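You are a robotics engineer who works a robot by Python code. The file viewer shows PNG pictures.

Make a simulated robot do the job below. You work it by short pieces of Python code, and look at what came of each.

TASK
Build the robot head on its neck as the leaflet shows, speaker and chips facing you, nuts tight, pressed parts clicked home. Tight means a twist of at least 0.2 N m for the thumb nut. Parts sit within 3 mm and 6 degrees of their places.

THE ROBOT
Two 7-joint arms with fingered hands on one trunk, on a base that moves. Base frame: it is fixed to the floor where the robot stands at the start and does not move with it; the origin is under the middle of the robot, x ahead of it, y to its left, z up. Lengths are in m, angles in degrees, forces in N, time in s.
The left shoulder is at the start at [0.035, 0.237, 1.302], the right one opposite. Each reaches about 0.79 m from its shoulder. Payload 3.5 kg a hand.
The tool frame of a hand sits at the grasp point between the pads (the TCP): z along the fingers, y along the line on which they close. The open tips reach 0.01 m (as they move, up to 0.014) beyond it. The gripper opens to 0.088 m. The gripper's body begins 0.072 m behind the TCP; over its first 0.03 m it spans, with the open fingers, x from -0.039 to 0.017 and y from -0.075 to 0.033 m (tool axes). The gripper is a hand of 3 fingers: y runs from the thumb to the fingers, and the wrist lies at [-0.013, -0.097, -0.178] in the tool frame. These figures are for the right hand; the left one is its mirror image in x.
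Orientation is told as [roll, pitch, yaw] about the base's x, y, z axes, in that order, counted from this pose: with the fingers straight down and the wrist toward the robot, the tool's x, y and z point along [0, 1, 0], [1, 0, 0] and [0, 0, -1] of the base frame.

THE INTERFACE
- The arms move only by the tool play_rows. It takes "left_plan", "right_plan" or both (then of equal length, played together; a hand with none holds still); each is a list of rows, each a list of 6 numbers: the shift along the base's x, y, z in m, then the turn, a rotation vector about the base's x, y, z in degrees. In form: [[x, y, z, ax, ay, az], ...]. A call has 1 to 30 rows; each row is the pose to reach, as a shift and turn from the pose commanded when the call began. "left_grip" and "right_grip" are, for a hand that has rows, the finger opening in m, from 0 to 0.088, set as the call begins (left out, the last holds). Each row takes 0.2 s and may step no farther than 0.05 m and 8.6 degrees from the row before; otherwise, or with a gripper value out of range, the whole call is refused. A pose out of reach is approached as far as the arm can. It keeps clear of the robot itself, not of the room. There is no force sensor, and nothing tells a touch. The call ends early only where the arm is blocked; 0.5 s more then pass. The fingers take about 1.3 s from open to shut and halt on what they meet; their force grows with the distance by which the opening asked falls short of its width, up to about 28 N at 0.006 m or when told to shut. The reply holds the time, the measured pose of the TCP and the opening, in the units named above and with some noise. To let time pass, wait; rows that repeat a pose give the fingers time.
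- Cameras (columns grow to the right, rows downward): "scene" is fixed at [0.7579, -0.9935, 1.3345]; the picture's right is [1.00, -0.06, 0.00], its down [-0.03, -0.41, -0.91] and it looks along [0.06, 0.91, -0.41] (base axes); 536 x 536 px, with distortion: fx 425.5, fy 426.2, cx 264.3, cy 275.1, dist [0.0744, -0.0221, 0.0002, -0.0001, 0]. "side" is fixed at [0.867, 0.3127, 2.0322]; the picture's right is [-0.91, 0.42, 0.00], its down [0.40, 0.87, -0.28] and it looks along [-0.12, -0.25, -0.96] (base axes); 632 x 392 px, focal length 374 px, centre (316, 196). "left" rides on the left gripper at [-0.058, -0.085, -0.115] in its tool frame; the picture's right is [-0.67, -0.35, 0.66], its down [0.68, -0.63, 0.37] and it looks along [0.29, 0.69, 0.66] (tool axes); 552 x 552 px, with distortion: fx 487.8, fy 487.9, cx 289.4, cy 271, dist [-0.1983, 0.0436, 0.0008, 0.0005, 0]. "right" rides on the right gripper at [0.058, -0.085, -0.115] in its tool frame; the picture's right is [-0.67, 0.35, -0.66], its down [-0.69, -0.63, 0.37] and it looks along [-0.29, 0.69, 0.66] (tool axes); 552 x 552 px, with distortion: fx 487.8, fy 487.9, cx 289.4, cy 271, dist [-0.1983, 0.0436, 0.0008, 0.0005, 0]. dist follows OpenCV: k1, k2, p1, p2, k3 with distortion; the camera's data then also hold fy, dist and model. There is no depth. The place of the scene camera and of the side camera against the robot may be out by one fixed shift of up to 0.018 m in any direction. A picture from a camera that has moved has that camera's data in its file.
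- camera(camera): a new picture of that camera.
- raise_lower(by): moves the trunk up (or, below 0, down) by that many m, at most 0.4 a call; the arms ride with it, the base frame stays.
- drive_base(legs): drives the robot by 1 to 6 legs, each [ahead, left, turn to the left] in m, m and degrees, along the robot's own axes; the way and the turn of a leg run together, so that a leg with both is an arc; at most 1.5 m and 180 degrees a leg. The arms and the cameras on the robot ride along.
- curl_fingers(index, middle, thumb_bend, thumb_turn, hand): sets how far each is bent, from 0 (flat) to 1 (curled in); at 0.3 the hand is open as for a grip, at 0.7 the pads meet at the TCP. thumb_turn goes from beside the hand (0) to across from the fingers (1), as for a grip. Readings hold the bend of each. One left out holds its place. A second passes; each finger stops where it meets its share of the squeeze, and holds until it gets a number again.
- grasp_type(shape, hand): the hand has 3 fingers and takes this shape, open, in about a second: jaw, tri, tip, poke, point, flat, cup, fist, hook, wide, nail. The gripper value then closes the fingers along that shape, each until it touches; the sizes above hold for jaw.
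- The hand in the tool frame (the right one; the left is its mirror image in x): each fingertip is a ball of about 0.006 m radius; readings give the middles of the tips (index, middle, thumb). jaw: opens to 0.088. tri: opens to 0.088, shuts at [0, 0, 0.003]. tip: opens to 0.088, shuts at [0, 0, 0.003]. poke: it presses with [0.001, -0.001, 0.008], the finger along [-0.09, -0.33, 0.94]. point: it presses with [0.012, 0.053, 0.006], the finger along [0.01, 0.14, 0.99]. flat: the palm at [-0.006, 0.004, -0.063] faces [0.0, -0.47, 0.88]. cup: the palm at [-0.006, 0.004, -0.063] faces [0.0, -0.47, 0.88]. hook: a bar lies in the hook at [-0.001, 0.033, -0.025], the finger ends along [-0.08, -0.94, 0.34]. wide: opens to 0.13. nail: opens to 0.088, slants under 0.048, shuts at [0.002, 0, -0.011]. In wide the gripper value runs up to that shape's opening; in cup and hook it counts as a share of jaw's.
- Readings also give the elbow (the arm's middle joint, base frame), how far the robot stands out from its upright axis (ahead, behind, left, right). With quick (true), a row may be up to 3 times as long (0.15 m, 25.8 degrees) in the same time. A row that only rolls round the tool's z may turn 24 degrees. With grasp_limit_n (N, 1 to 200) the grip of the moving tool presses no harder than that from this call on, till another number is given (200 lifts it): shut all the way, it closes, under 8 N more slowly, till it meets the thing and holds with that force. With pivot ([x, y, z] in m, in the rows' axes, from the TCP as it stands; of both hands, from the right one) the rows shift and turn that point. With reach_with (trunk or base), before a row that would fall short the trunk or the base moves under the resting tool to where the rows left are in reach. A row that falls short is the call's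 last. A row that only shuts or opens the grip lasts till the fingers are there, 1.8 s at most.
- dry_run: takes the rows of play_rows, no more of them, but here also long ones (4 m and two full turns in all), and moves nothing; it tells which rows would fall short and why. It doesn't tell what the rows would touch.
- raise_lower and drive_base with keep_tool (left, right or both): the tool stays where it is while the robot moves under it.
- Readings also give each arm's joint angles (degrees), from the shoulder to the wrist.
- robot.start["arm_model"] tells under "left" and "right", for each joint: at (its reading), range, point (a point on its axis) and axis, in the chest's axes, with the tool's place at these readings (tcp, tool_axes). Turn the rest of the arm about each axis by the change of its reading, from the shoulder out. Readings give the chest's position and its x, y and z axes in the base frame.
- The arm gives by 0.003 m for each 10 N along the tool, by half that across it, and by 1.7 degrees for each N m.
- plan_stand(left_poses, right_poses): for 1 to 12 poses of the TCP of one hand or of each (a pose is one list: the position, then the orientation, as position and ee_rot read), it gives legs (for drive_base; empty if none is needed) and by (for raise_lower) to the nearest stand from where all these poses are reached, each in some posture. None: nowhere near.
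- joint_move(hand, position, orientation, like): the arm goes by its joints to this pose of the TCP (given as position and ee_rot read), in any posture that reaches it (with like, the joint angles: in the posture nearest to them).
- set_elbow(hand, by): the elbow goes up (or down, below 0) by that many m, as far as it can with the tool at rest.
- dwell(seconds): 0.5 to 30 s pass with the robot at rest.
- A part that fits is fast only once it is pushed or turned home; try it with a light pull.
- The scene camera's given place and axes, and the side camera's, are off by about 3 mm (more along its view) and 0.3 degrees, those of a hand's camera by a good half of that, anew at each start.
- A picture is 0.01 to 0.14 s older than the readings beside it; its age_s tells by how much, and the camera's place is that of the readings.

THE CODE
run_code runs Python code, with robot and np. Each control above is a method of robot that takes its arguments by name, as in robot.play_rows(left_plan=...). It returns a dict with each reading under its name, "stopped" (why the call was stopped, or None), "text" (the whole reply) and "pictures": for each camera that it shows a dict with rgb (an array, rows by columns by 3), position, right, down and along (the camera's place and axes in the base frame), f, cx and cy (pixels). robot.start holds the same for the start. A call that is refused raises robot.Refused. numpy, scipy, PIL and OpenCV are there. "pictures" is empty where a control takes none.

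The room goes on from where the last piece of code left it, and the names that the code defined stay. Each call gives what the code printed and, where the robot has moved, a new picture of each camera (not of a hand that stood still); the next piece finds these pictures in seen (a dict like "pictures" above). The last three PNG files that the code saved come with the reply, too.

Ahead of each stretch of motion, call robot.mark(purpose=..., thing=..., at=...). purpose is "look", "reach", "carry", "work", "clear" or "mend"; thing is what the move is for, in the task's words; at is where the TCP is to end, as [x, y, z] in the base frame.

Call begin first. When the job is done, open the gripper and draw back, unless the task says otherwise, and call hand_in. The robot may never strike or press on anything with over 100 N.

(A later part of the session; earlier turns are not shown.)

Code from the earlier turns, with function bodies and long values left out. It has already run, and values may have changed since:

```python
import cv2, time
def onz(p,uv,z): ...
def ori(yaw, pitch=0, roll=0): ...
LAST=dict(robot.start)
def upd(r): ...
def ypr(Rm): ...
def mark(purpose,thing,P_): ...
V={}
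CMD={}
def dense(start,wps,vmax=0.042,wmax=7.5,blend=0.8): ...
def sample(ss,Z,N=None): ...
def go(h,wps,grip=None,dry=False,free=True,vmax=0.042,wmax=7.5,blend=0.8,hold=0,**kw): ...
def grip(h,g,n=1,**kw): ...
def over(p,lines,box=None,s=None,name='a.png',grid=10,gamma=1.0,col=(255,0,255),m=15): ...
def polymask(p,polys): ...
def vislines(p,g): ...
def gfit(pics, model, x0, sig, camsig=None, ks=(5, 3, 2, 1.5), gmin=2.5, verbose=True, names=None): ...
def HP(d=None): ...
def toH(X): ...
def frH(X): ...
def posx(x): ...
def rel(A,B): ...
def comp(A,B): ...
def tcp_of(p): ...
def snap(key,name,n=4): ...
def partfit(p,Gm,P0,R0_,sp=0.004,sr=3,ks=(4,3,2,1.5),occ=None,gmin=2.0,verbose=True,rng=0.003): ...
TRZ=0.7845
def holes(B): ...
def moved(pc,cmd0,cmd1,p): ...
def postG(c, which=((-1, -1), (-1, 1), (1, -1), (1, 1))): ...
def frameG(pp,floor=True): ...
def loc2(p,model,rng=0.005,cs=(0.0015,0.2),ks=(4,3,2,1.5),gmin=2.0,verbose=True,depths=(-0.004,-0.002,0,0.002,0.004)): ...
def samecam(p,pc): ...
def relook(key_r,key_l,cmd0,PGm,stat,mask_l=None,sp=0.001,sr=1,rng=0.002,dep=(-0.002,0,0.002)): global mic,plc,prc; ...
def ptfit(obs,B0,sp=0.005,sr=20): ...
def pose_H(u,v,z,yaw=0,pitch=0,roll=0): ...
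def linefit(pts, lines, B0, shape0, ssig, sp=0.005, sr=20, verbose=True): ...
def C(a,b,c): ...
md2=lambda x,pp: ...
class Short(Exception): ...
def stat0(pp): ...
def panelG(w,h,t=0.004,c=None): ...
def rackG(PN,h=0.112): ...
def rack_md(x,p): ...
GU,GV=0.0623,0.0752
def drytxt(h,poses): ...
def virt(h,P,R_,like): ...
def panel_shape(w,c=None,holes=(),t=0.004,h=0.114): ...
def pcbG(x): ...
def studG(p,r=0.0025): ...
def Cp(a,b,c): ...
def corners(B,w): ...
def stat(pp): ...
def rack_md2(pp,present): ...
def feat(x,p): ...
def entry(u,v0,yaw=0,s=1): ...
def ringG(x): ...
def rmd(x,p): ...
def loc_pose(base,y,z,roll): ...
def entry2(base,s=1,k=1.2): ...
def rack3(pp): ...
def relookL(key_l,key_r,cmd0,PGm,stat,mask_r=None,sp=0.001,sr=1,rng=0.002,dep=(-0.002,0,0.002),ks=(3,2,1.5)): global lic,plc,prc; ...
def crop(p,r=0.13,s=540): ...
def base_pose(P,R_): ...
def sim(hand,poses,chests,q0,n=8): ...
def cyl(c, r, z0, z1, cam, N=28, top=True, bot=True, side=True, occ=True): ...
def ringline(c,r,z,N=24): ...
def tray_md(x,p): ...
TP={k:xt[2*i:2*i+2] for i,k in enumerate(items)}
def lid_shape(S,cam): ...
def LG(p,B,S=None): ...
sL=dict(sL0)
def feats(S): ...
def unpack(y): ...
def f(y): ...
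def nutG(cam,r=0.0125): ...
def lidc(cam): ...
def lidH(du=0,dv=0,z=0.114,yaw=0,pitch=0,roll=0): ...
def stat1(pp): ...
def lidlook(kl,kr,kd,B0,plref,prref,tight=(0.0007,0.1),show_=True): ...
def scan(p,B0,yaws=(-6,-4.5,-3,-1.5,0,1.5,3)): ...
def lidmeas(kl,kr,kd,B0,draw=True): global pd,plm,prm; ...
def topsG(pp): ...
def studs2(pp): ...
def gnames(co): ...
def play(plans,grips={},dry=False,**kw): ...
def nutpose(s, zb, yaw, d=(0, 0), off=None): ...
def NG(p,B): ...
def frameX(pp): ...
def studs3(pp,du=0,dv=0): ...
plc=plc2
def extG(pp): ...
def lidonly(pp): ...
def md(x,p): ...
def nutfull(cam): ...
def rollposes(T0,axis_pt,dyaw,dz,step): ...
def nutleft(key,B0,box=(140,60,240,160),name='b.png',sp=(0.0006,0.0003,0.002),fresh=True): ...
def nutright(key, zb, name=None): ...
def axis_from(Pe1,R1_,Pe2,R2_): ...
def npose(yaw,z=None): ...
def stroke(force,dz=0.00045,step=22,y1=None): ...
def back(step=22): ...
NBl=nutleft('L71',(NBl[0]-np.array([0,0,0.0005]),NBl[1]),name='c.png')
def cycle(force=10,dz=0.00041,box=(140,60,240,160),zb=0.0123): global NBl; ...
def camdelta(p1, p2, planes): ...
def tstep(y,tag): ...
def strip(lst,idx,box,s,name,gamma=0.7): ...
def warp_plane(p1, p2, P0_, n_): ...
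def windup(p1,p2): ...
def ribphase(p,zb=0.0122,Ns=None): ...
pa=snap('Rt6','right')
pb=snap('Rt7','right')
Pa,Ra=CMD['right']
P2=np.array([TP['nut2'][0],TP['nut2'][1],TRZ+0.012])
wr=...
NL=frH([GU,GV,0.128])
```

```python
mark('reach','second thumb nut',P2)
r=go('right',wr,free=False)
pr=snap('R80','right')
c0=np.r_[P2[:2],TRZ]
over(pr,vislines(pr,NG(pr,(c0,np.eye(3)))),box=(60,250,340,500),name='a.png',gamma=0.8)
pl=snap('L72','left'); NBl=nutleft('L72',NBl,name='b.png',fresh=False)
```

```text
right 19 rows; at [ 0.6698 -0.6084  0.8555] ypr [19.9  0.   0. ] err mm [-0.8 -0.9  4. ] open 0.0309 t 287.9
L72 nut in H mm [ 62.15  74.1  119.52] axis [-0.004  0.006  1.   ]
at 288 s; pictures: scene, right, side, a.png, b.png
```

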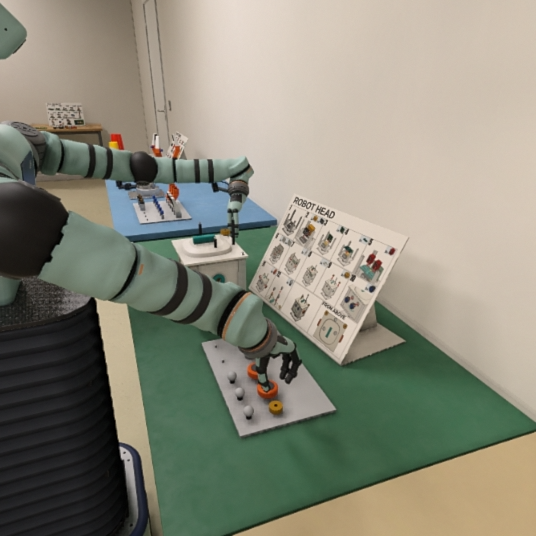

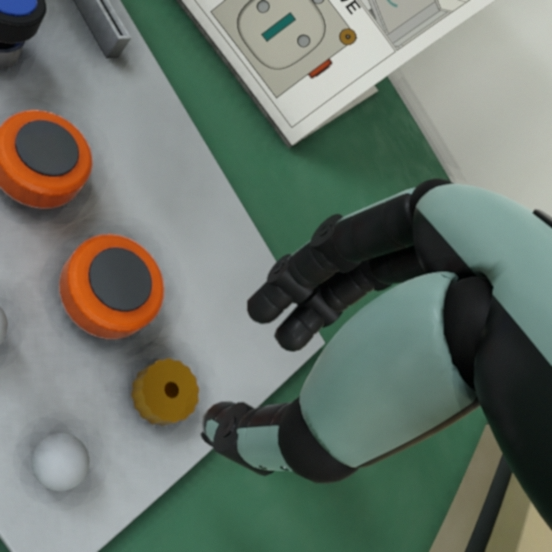

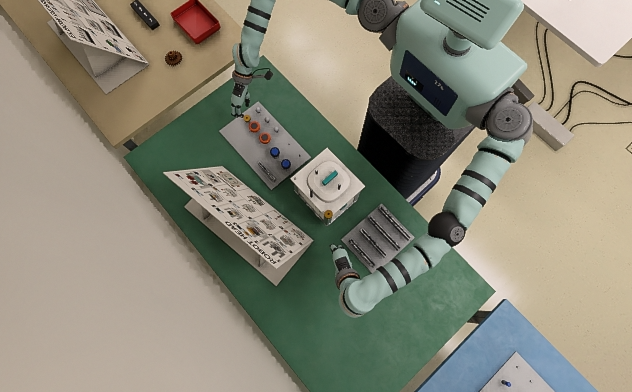

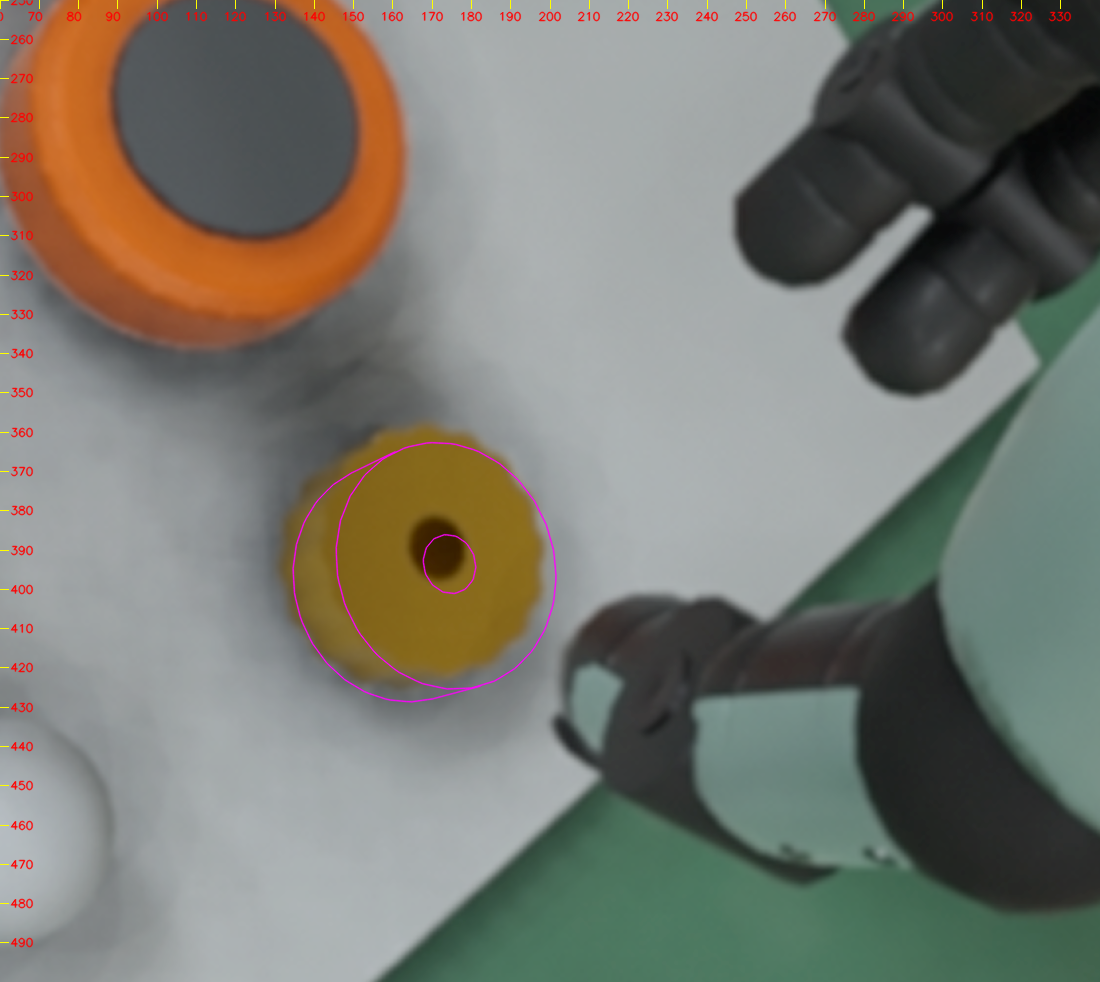

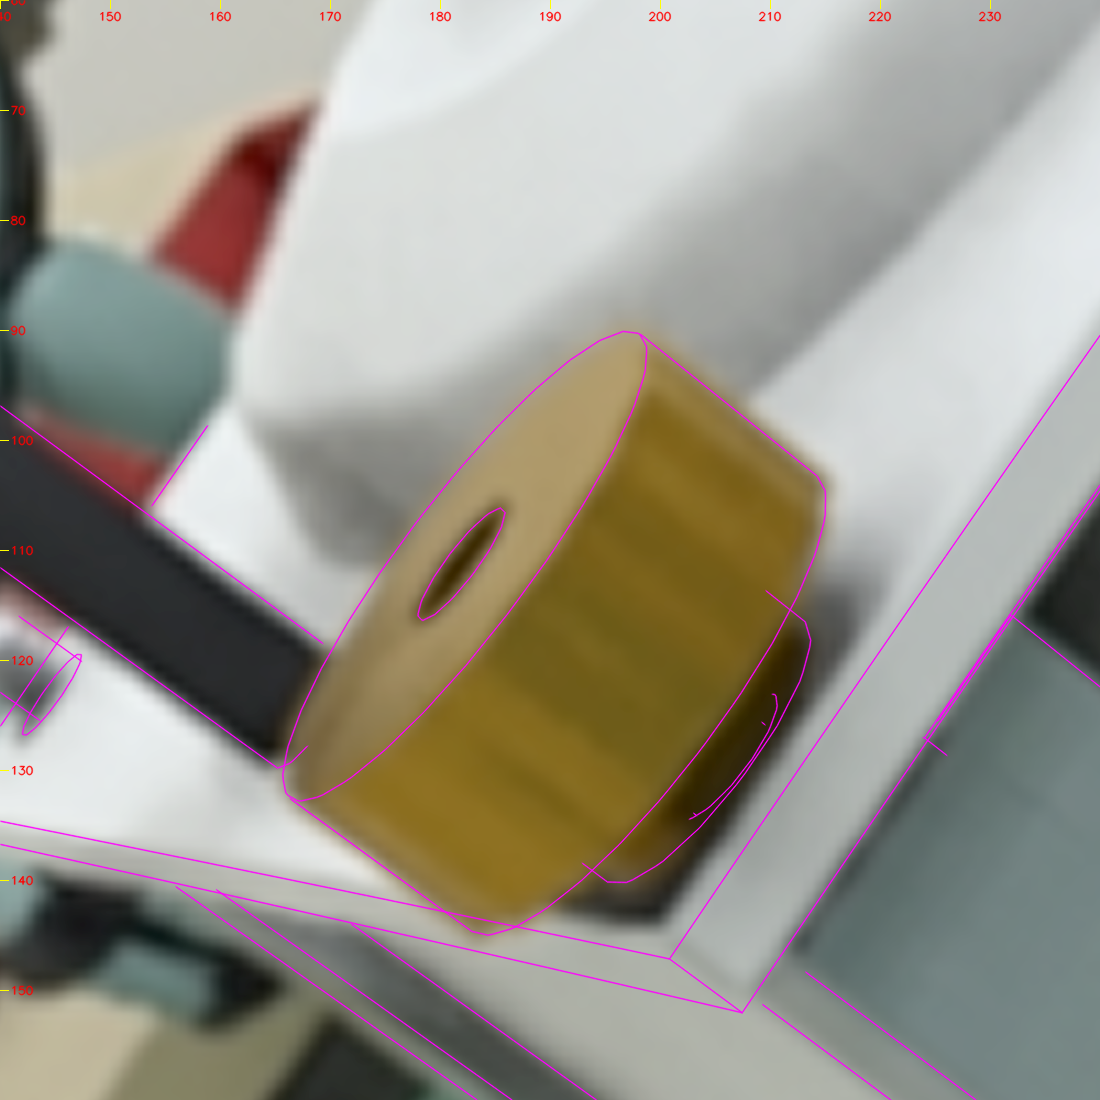

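```python
c0=onz(pr,[(171.3,389.6)],TRZ+0.014)[0]
nP,nR=partfit(pr,nutG,np.r_[c0[:2],TRZ],np.eye(3),sp=(0.003,0.003,0.002),sr=0.01,rng=0); print(nP,tcp_of(pr)[0])
Rn=CMD['right'][1]
Pn=CMD['right'][0]+(nP+np.array([0,0,0.0125])-tcp_of(pr)[0])-0.0007*Rn[:,1]
wr=[(Pn+np.array([0,0,0.025]),Rn,0.025),(Pn,Rn,0.012)]
r=go('right',wr,free=False,dry=True); assert 'every row' in r['text']
r=go('right',wr,free=False)
pr2=snap('R81','right'); prm=moved(pr,pr['cmd'],CMD['right'],pr2)
nP2,nR2=partfit(prm,nutG,nP,nR,sp=(0.002,0.002,0.001),sr=0.01,rng=0.003)
print('nut in tool',rel(tcp_of(prm),(nP2,nR2))[0]*1000,LAST['right_fingertips'])
over(prm,vislines(prm,nutG(prm['position']-nP2).tf(nP2,nR2)),box=(100,220,380,520),name='a.png',gamma=0.7)
```

```text
fit [ 0.0009 -0.0001 -0.0018  0.      0.0001 -0.    ] sd [0.0003 0.0001 0.0005 0.01   0.01   0.01  ]
[(65, 0.28)]
[ 0.6713 -0.6056  0.7827] [ 0.6697 -0.6097  0.8548]
every row is in reach
right fingertips at the last pose, as now bent (base frame): [[0.828, -0.372, 0.791], [0.836, -0.383, 0.791], [0.797, -0.403, 0.792]]
right 5 rows; at [ 0.6699 -0.6038  0.7966] ypr [19.9  0.   0.2] err mm [-1.8 -0.2  4.7] open 0.031 t 289.1
fit [-0.0009  0.0003  0.0008  0.0001 -0.      0.    ] sd [0.0004 0.0001 0.0005 0.01   0.01   0.01  ]
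[(36, 0.38)]
nut in tool [-0.6765  0.7626 10.5514] [[0.0074, 0.0215, 0.0038], [-0.0072, 0.0215, 0.0026], [0.0002, -0.023, 0.0014]]
at 289 s; pictures: scene, right, side, a.png
```

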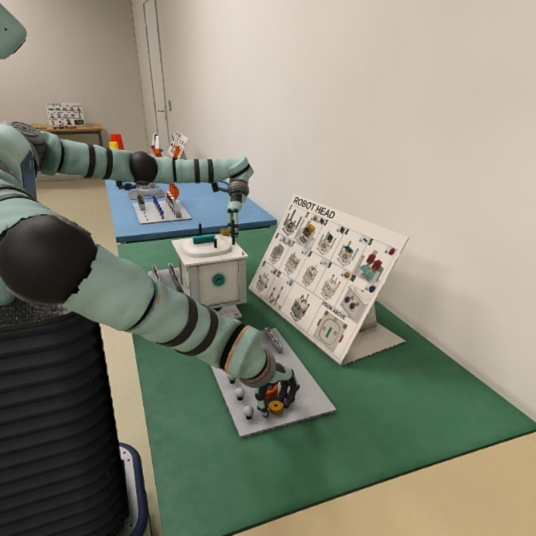

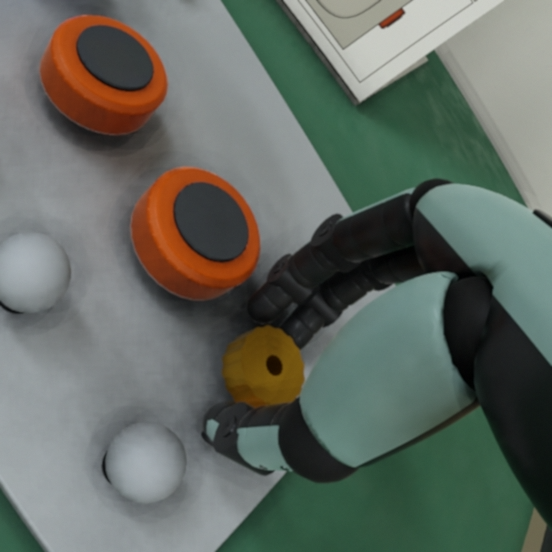

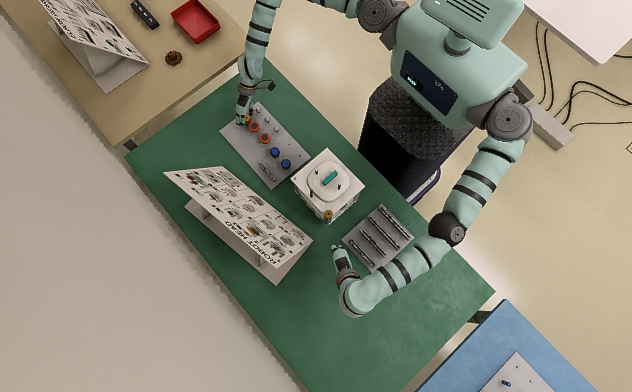

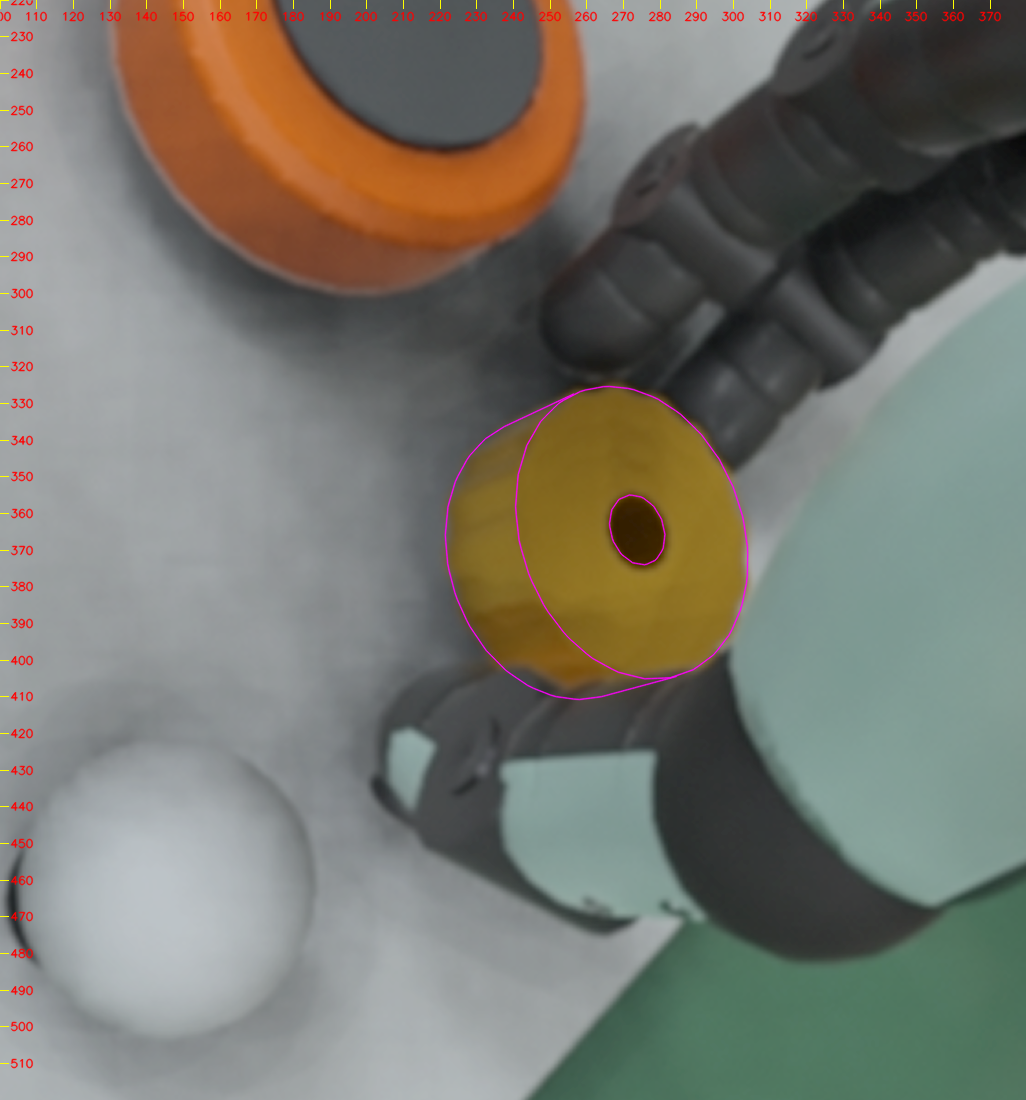

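```python
r=grip('right',0.0,n=2,grasp_limit_n=6)
pr3=snap('R82','right'); prm=moved(pr,pr['cmd'],CMD['right'],pr3)
nP3,nR3=partfit(prm,nutG,nP2,nR2,sp=(0.002,0.002,0.0003),sr=0.01,rng=0.003)
nut_t=rel(tcp_of(prm),(nP3,nR3)); nut_off=nut_t[0].copy(); print(nut_off*1000)
Pa,Ra=CMD['right']; y0=130
wr=[(Pa+np.array([0,0,0.018]),Ra,0.008),(Pa+np.array([0.005,0.005,0.05]),ori(28),0.03),(np.array([0.72,-0.40,0.985]),ori(90)),nutpose(-1,0.146,y0)+(0.03,),nutpose(-1,0.132,y0)+(0.01,)]
ps=sample(*dense(CMD['right'],wr,0.042,7.5,0.8)); print(len(ps))
print(drytxt('right',[ps[i] for i in range(1,len(ps),2)]+[ps[-1]]+[nutpose(-1,0.122,y) for y in np.arange(y0-20,-70,-15)]))
```

```text
right open 0.0193 at [ 0.6707 -0.604   0.7959] ypr [19.8 -0.2  0.2] tips [[0.0081, 0.0131, 0.0042], [-0.0069, 0.0164, 0.0032], [-0.0006, -0.02, 0.003]] t 290.0
fit [-0.     -0.0002  0.0001  0.     -0.0002  0.    ] sd [0.0002 0.0001 0.0003 0.01   0.01   0.01  ]
[(29, 0.32)]
[-0.9998 -0.76   11.4045]
20
every row is in reach
at 290 s; pictures: scene, right, side
```

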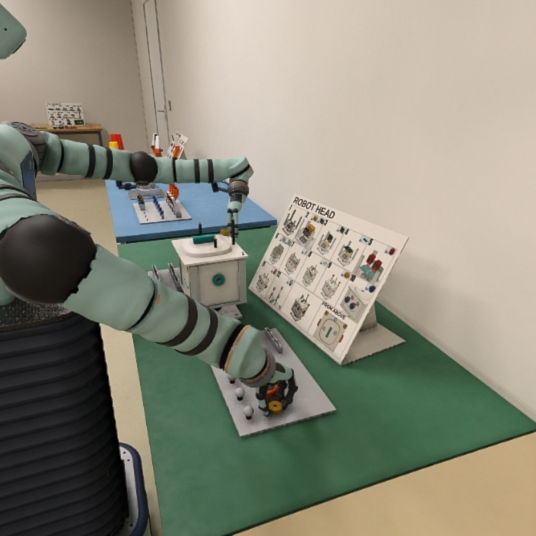

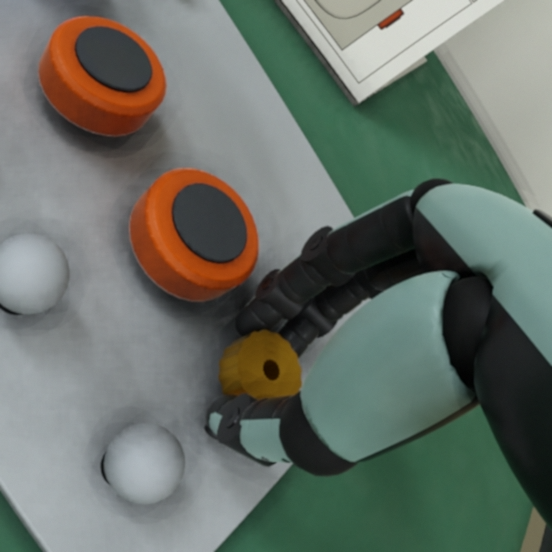

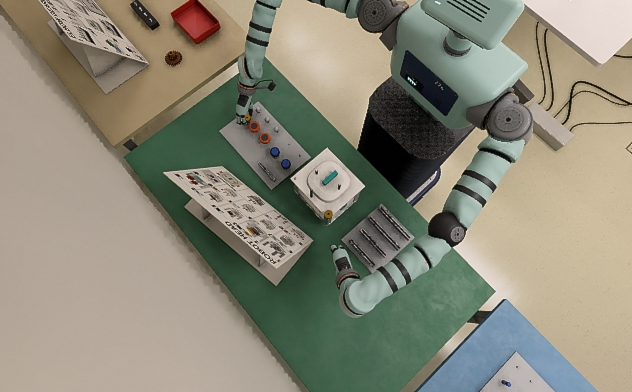

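```python
Pa,Ra=CMD['right']; Pb=Pa+np.array([0,0,0.0015])
r=play({'right':[(Pb,Ra)]*3},{'right':0.0},grasp_limit_n=6); print(LAST['right_opening'],LAST['right_fingertips'])
pr3=snap('R83','right'); prm=moved(pr,pr['cmd'],CMD['right'],pr3)
nP3,nR3=partfit(prm,nutG,nP3,nR3,sp=(0.002,0.002,0.0005),sr=1.5,rng=0.003)
nut_t=rel(tcp_of(prm),(nP3,nR3)); nut_off=nut_t[0].copy(); print(nut_off*1000)
over(prm,vislines(prm,nutG(prm['position']-nP3).tf(nP3,nR3)),box=(180,270,350,460),name='a.png',gamma=0.7)
```

```text
0.0167 [[0.0067, 0.0113, 0.0033], [-0.0077, 0.0143, 0.0029], [0.0012, -0.0183, 0.003]]
fit [ 0.0005  0.0002  0.0001 -0.4689 -0.5161 -0.0008] sd [0.0004 0.0002 0.0004 0.9318 1.0088 1.5   ]
[(20, 0.31)]
[-2.2842  0.0823 12.0209]
at 291 s; pictures: scene, side, a.png
```

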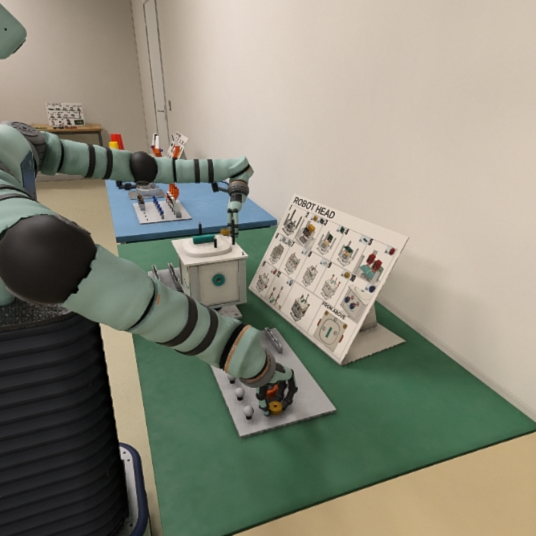

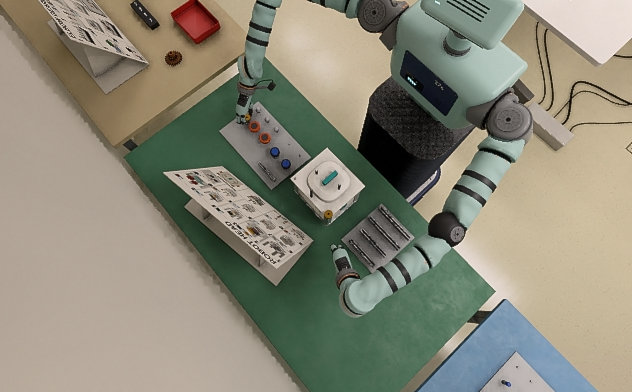

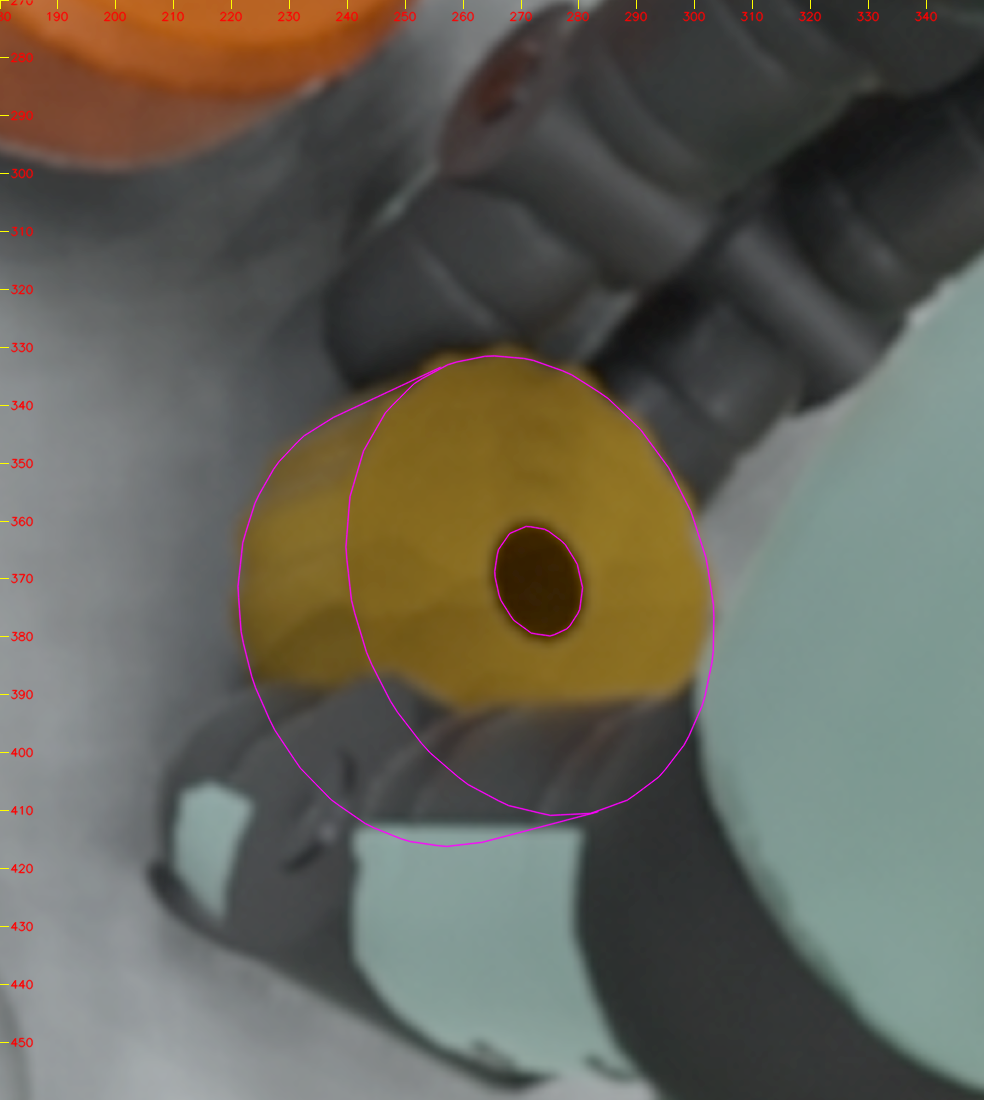

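```python
Pa,Ra=CMD['right']; y0=128
wr=[(Pa+np.array([0,0,0.018]),Ra,0.008),(Pa+np.array([0.005,0.005,0.05]),ori(28),0.03),(np.array([0.72,-0.40,0.985]),ori(90)),nutpose(-1,0.146,y0)+(0.03,),nutpose(-1,0.131,y0)+(0.01,)]
r=go('right',wr,free=False,dry=True); assert 'every row' in r['text']
mark('carry','second thumb nut',nutpose(-1,0.126,y0)[0])
r=go('right',wr,free=False); print(LAST['right_fingertips'])
pl=snap('L73','left'); pr=snap('R84','right')
NUT1=NBl
plm=moved(plc,plc['cmd'],CMD['left'],pl); plm['mask']=polymask(plm,[[(0,0),(165,0),(165,100),(150,130),(0,200)],[(160,85),(220,85),(220,150),(160,150)]])
plm=loc2(plm,extG,rng=0.002,cs=(0.001,0.15),depths=(0,))
NB=comp(tcp_of(pr),nut_t)
over(pr,vislines(pr,extG(pr)+NG(pr,NB)+NG(pr,NUT1)),box=(0,0,552,552),name='a.png',gamma=0.8)
over(plm,vislines(plm,extG(plm)+NG(plm,NB)+NG(plm,NUT1)),box=(90,70,190,160),name='b.png',gamma=0.8)
```

```text
every row is in reach
right fingertips at the last pose, as now bent (base frame): [[0.748, -0.052, 0.98], [0.755, -0.039, 0.98], [0.776, -0.065, 0.98]]
right 20 rows; at [ 0.7151 -0.2673  0.9828] ypr [127.7   0.2   0.1] err mm [-1.5 -1.4  2.3] open 0.0173 t 296.2
[[0.0067, 0.0113, 0.0033], [-0.0077, 0.0143, 0.0029], [0.0004, -0.0182, 0.0029]]
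left cam shift [-0.4  0.6  0.9] in tool [-0.5 -0.3 -1. ] rot [-0.16  0.08 -0.01] score 0.87
at 296 s; pictures: scene, right, side, a.png, b.png
```

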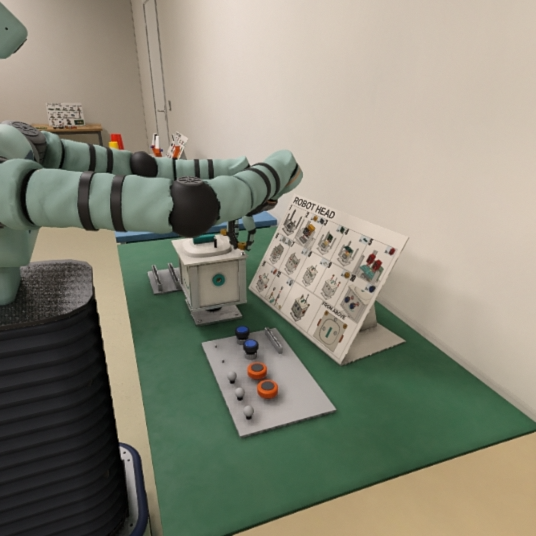

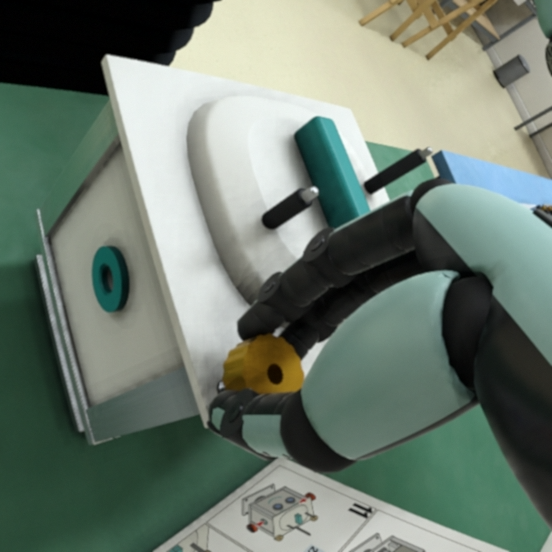

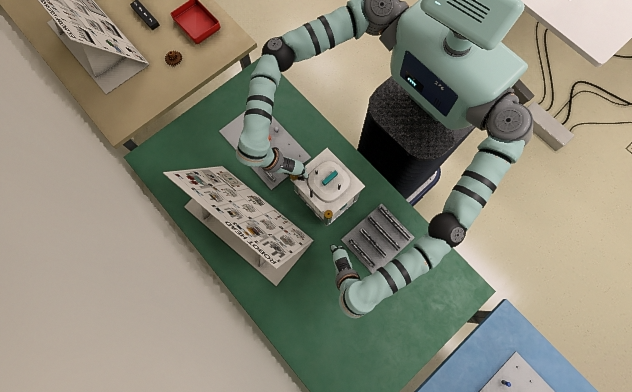

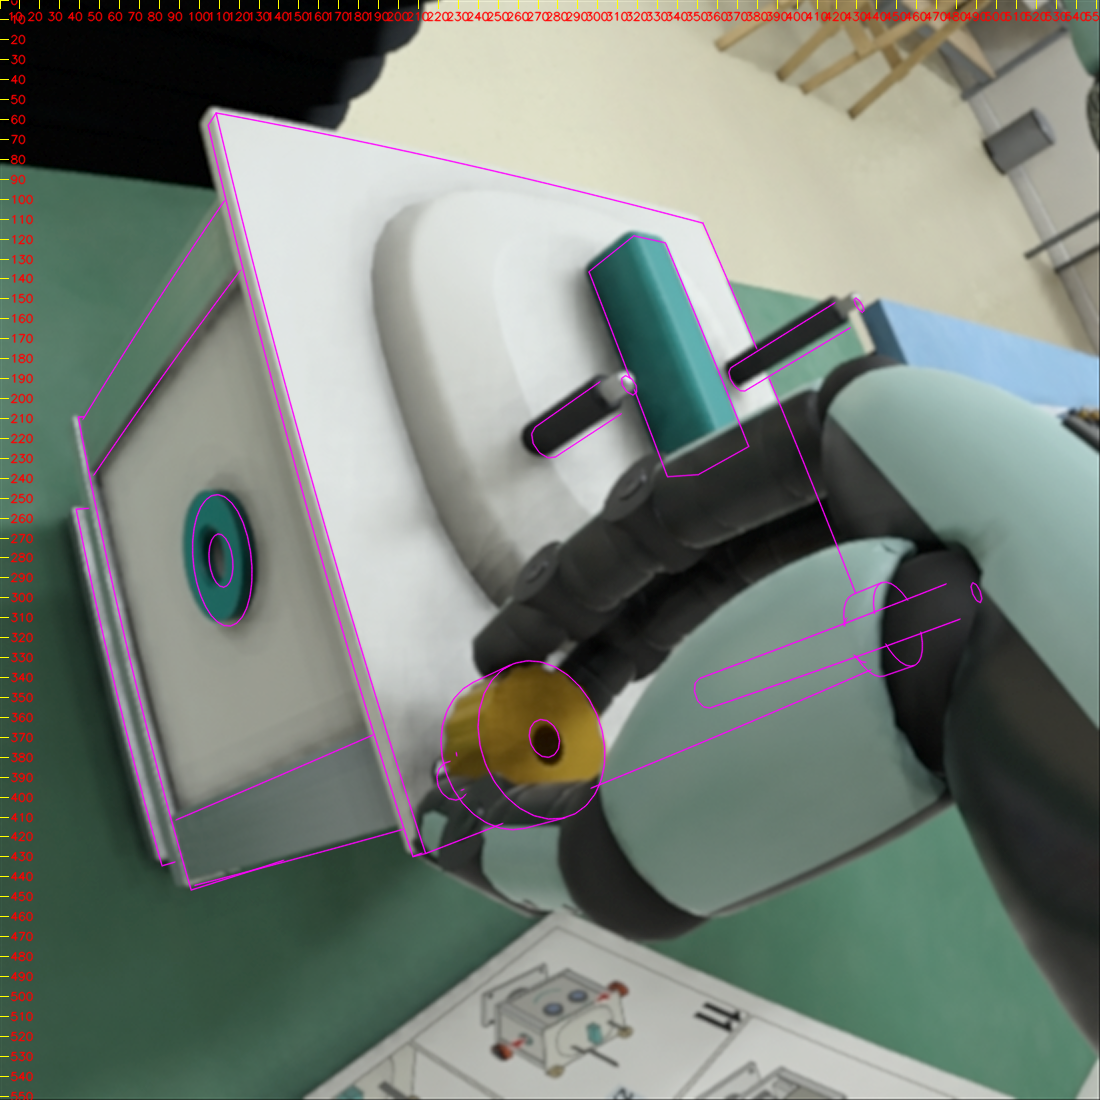

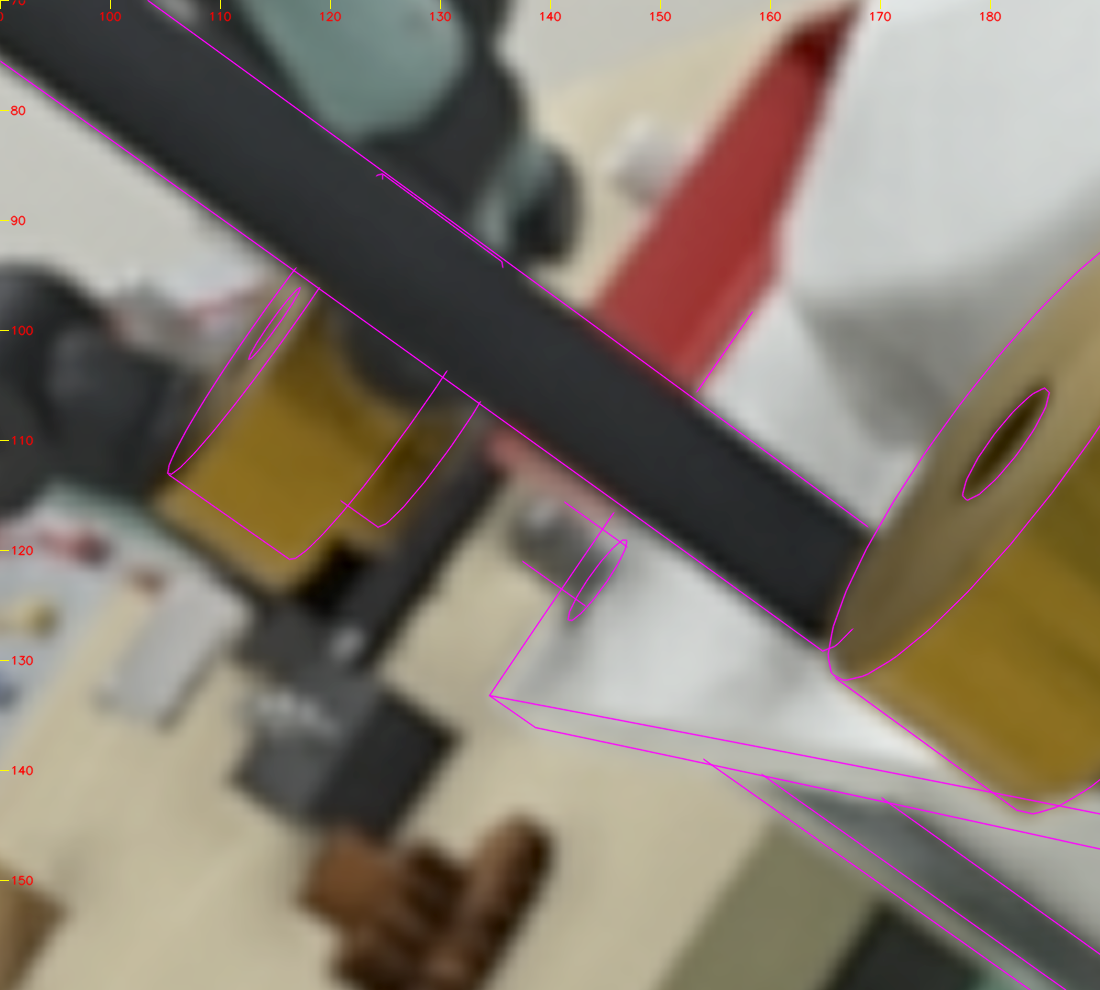

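```python
pr['mask']=polymask(pr,[[(215,325),(310,325),(310,420),(215,420)]])
prc=loc2(pr,extG,rng=0.004,cs=(0.002,0.2))
def md(x,p): return frameX(p)+LG(p,lidH(x[0],x[1],0.1143+x[2],x[3]))+studs3(p)
x,(prc,plm2)=gfit([prc,plm],md,[0,-0.001,0.0004,0.4],[0.0007,0.0007,0.0004,0.3],camsig=[(0.001,0.15)]*2,ks=(3,2,1.5,1.5),names=['du','dv','dz','yaw'])
LID2=lidH(x[0],x[1],0.1143+x[2],x[3]); print('holes',[(toH(LID2[0]+LID2[1]@np.array([sL['hx'],s*GV,0]))-np.array([GU,s*GV,0])).round(4) for s in(-1,1)])
prc.pop('mask'); prc['cmd']=CMD['right']
NB=comp(tcp_of(prc),nut_t)
plm2['mask']=~polymask(plm2,[[(101,117),(110,100),(116,96),(119,98),(119,106),(130,111),(131,116),(124,122),(115,126)]])
def md(x,p):
    B=(NB[0]+x[:3],posx(x)[1]@NB[1]); return NG(p,B)
x,_=gfit([plm2,prc],md,[0.001,0,0,0,0,0],[0.001,0.001,0.001,1.5,1.5,0],ks=(3,2,1.5,1.5),names='u v z rx ry rz'.split())
NB2=(NB[0]+x[:3],posx(x)[1]@NB[1]); print(toH(NB2[0])-np.array([GU,-GV,0.126]),NB2[1][:,2], rel(tcp_of(prc),NB2)[0]*1000)
over(prc,vislines(prc,frameX(prc)+LG(prc,LID2)+studs3(prc)+NG(prc,NB2)),box=(180,320,320,440),name='a.png',gamma=0.8)
over(plm2,vislines(plm2,frameX(plm2)+LG(plm2,LID2)+studs3(plm2)+NG(plm2,NB2)),box=(95,85,160,140),name='b.png',gamma=0.8)
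```

```text
right cam shift [-0.3  0.6 -0.4] in tool [-0.1  0.7  0.4] rot [-0.31  0.23 -0.03] score 0.84
du=0.0001(0.0001)  dv=-0.0013(0.0001)  dz=0.0009(0.0001)  yaw=0.5847(0.0687)
[(261, 0.27), (272, 0.34)]
  cam 0 [0.5 0.6 0.6] [-0.13  0.08  0.07]
  cam 1 [-0.1  0.3  0. ] [-0.03  0.01  0.03]
holes [array([ 0.0008, -0.0007,  0.1152]), array([-0.0007, -0.0007,  0.1152])]
u=0.0012(0.0001)  v=-0.0000(0.0002)  z=-0.0001(0.0001)  rx=-1.3218(0.5171)  ry=-0.5507(0.6579)
[(38, 0.38), (18, 0.19)]
[ 0.0011 -0.0014  0.0069] [-0.0183  0.0124  0.9998] [-3.2596 -0.6938 12.0941]
at 296 s; pictures: a.png, b.png
```

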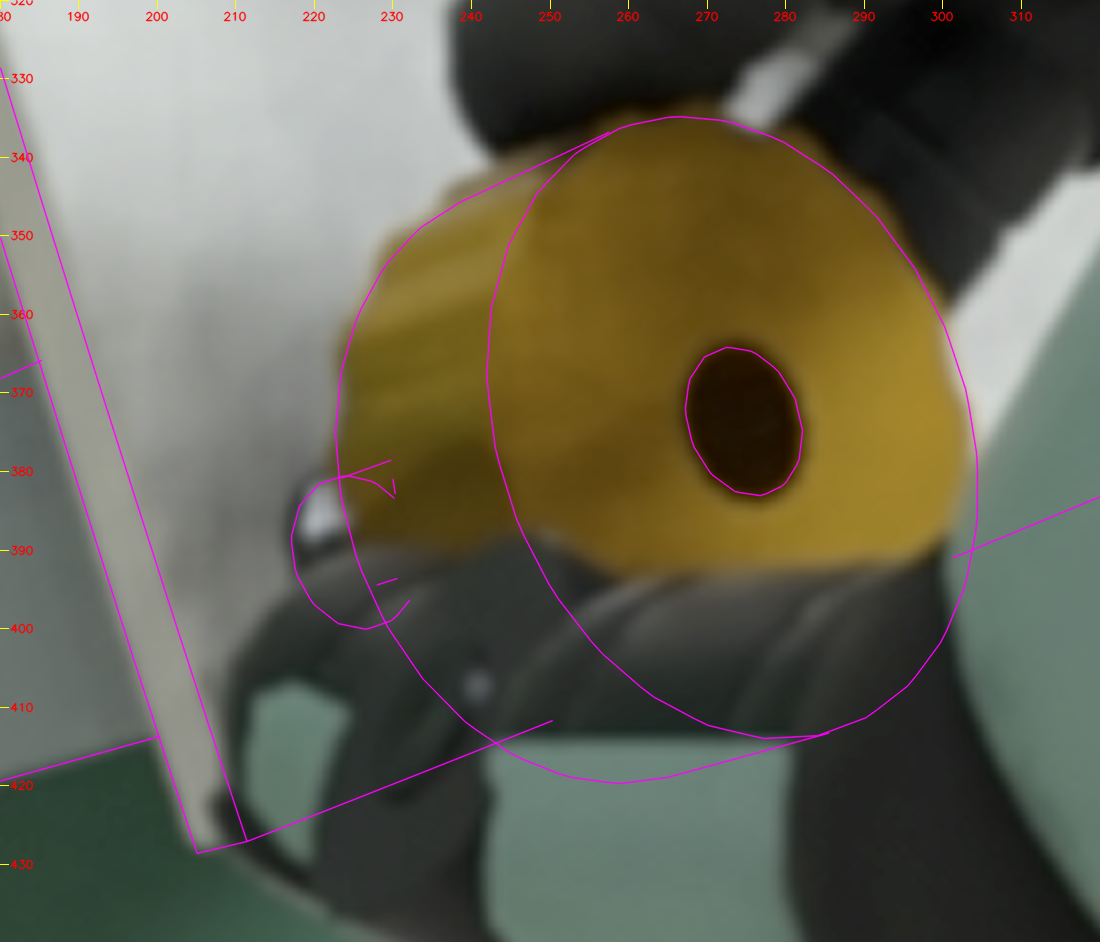

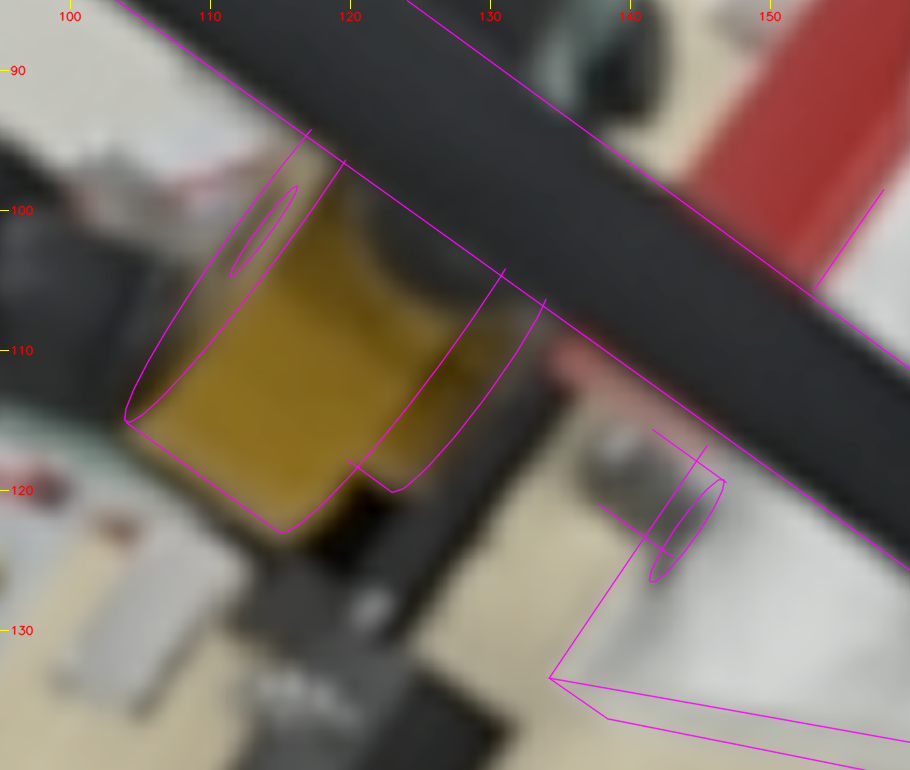

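```python
nut_t=rel(tcp_of(prc),NB2); nut_off=nut_t[0].copy(); LIDH=LID2; plc=plm2; plc.pop('mask'); plc['cmd']=CMD['left']
Pa,Ra=CMD['right']; du=HP()[1]@np.array([-0.0009,0.0008,0])
wr=[(Pa+du+np.array([0,0,-0.004]),Ra,0.002),(Pa+du+np.array([0,0,-0.0098]),Ra,0.0016)]
r=go('right',wr,free=False,hold=1,blend=0); print(LAST['right_fingertips'])
def nut2left(key,B0,name='b.png'):
    pl=snap(key,'left'); plm=moved(plc,plc['cmd'],CMD['left'],pl)
    plm['mask']=polymask(plm,[[(0,0),(175,0),(175,100),(150,135),(0,220)],[(160,85),(220,85),(220,150),(160,150)]])
    plm=loc2(plm,extG,rng=0.002,cs=(0.001,0.15),depths=(0,),verbose=False)
    im=plm['rgb'].astype(float); br=((im[...,0]-im[...,2])>40)&(im[...,0]>im[...,1])&(im[...,1]>0.6*im[...,0])&(im[...,2]<0.55*im[...,0]); br[:,158:]=False
    plm['mask']=~(cv2.dilate(br.astype(np.uint8),np.ones((7,7),np.uint8))>0)
    B=partfit(plm,lambda c:nutfull(c),*B0,sp=(0.0006,0.0002,0.002),sr=(0.3,0.3,0.01),ks=(3,2,1.5),rng=0,verbose=False,occ=LG(plm,LIDH))
    if name: over(plm,vislines(plm,extG(plm)+NG(plm,B)),box=(100,90,170,150),name=name,gamma=0.8)
    print(key,'nut in H mm',(toH(B[0])*1000).round(2)); return B
NB2l=nut2left('L74',(frH([GU+0.0002,-GV-0.0006,0.1235]),np.eye(3)))
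pr=snap('R85','right'); prm=moved(prc,prc['cmd'],CMD['right'],pr); prm['mask']=polymask(pr,[[(215,325),(310,325),(310,420),(215,420)]])
prm=loc2(prm,extG,rng=0.002,cs=(0.001,0.15)); prm.pop('mask')
B=partfit(prm,nutfull,*NB2l,sp=(0.002,0.002,0.0003),sr=1,rng=0.002); print(toH(B[0])*1000,B[1][:,2],rel(tcp_of(prm),B)[0]*1000)
over(prm,vislines(prm,extG(prm)+NG(prm,B)),box=(180,320,320,440),name='a.png',gamma=0.8)
```

```text
right 9 rows; at [ 0.7155 -0.2676  0.9726] ypr [127.7   0.2   0.1] err mm [-0.3 -2.5  1.9] open 0.016 t 298.2
[[0.0067, 0.0113, 0.0033], [-0.0075, 0.0166, 0.0042], [-0.0003, -0.0155, 0.0014]]
L74 nut in H mm [ 61.94 -75.8  122.97]
right cam shift [ 0.1 -0.2 -0.2] in tool [ 0.  -0.2  0.2] rot [ 0.03 -0.   -0.02] score 0.86
fit [-0.0001 -0.0001 -0.0001 -0.1849  0.2335 -0.0004] sd [0.0002 0.0003 0.0003 0.7022 0.818  1.    ]
[(17, 0.2)]
[ 62.1495 -75.0171 123.5967] [0.0031 0.0028 1.    ] [-3.5255  0.2513 11.3906]
at 298 s; pictures: scene, right, side, b.png, a.png
```

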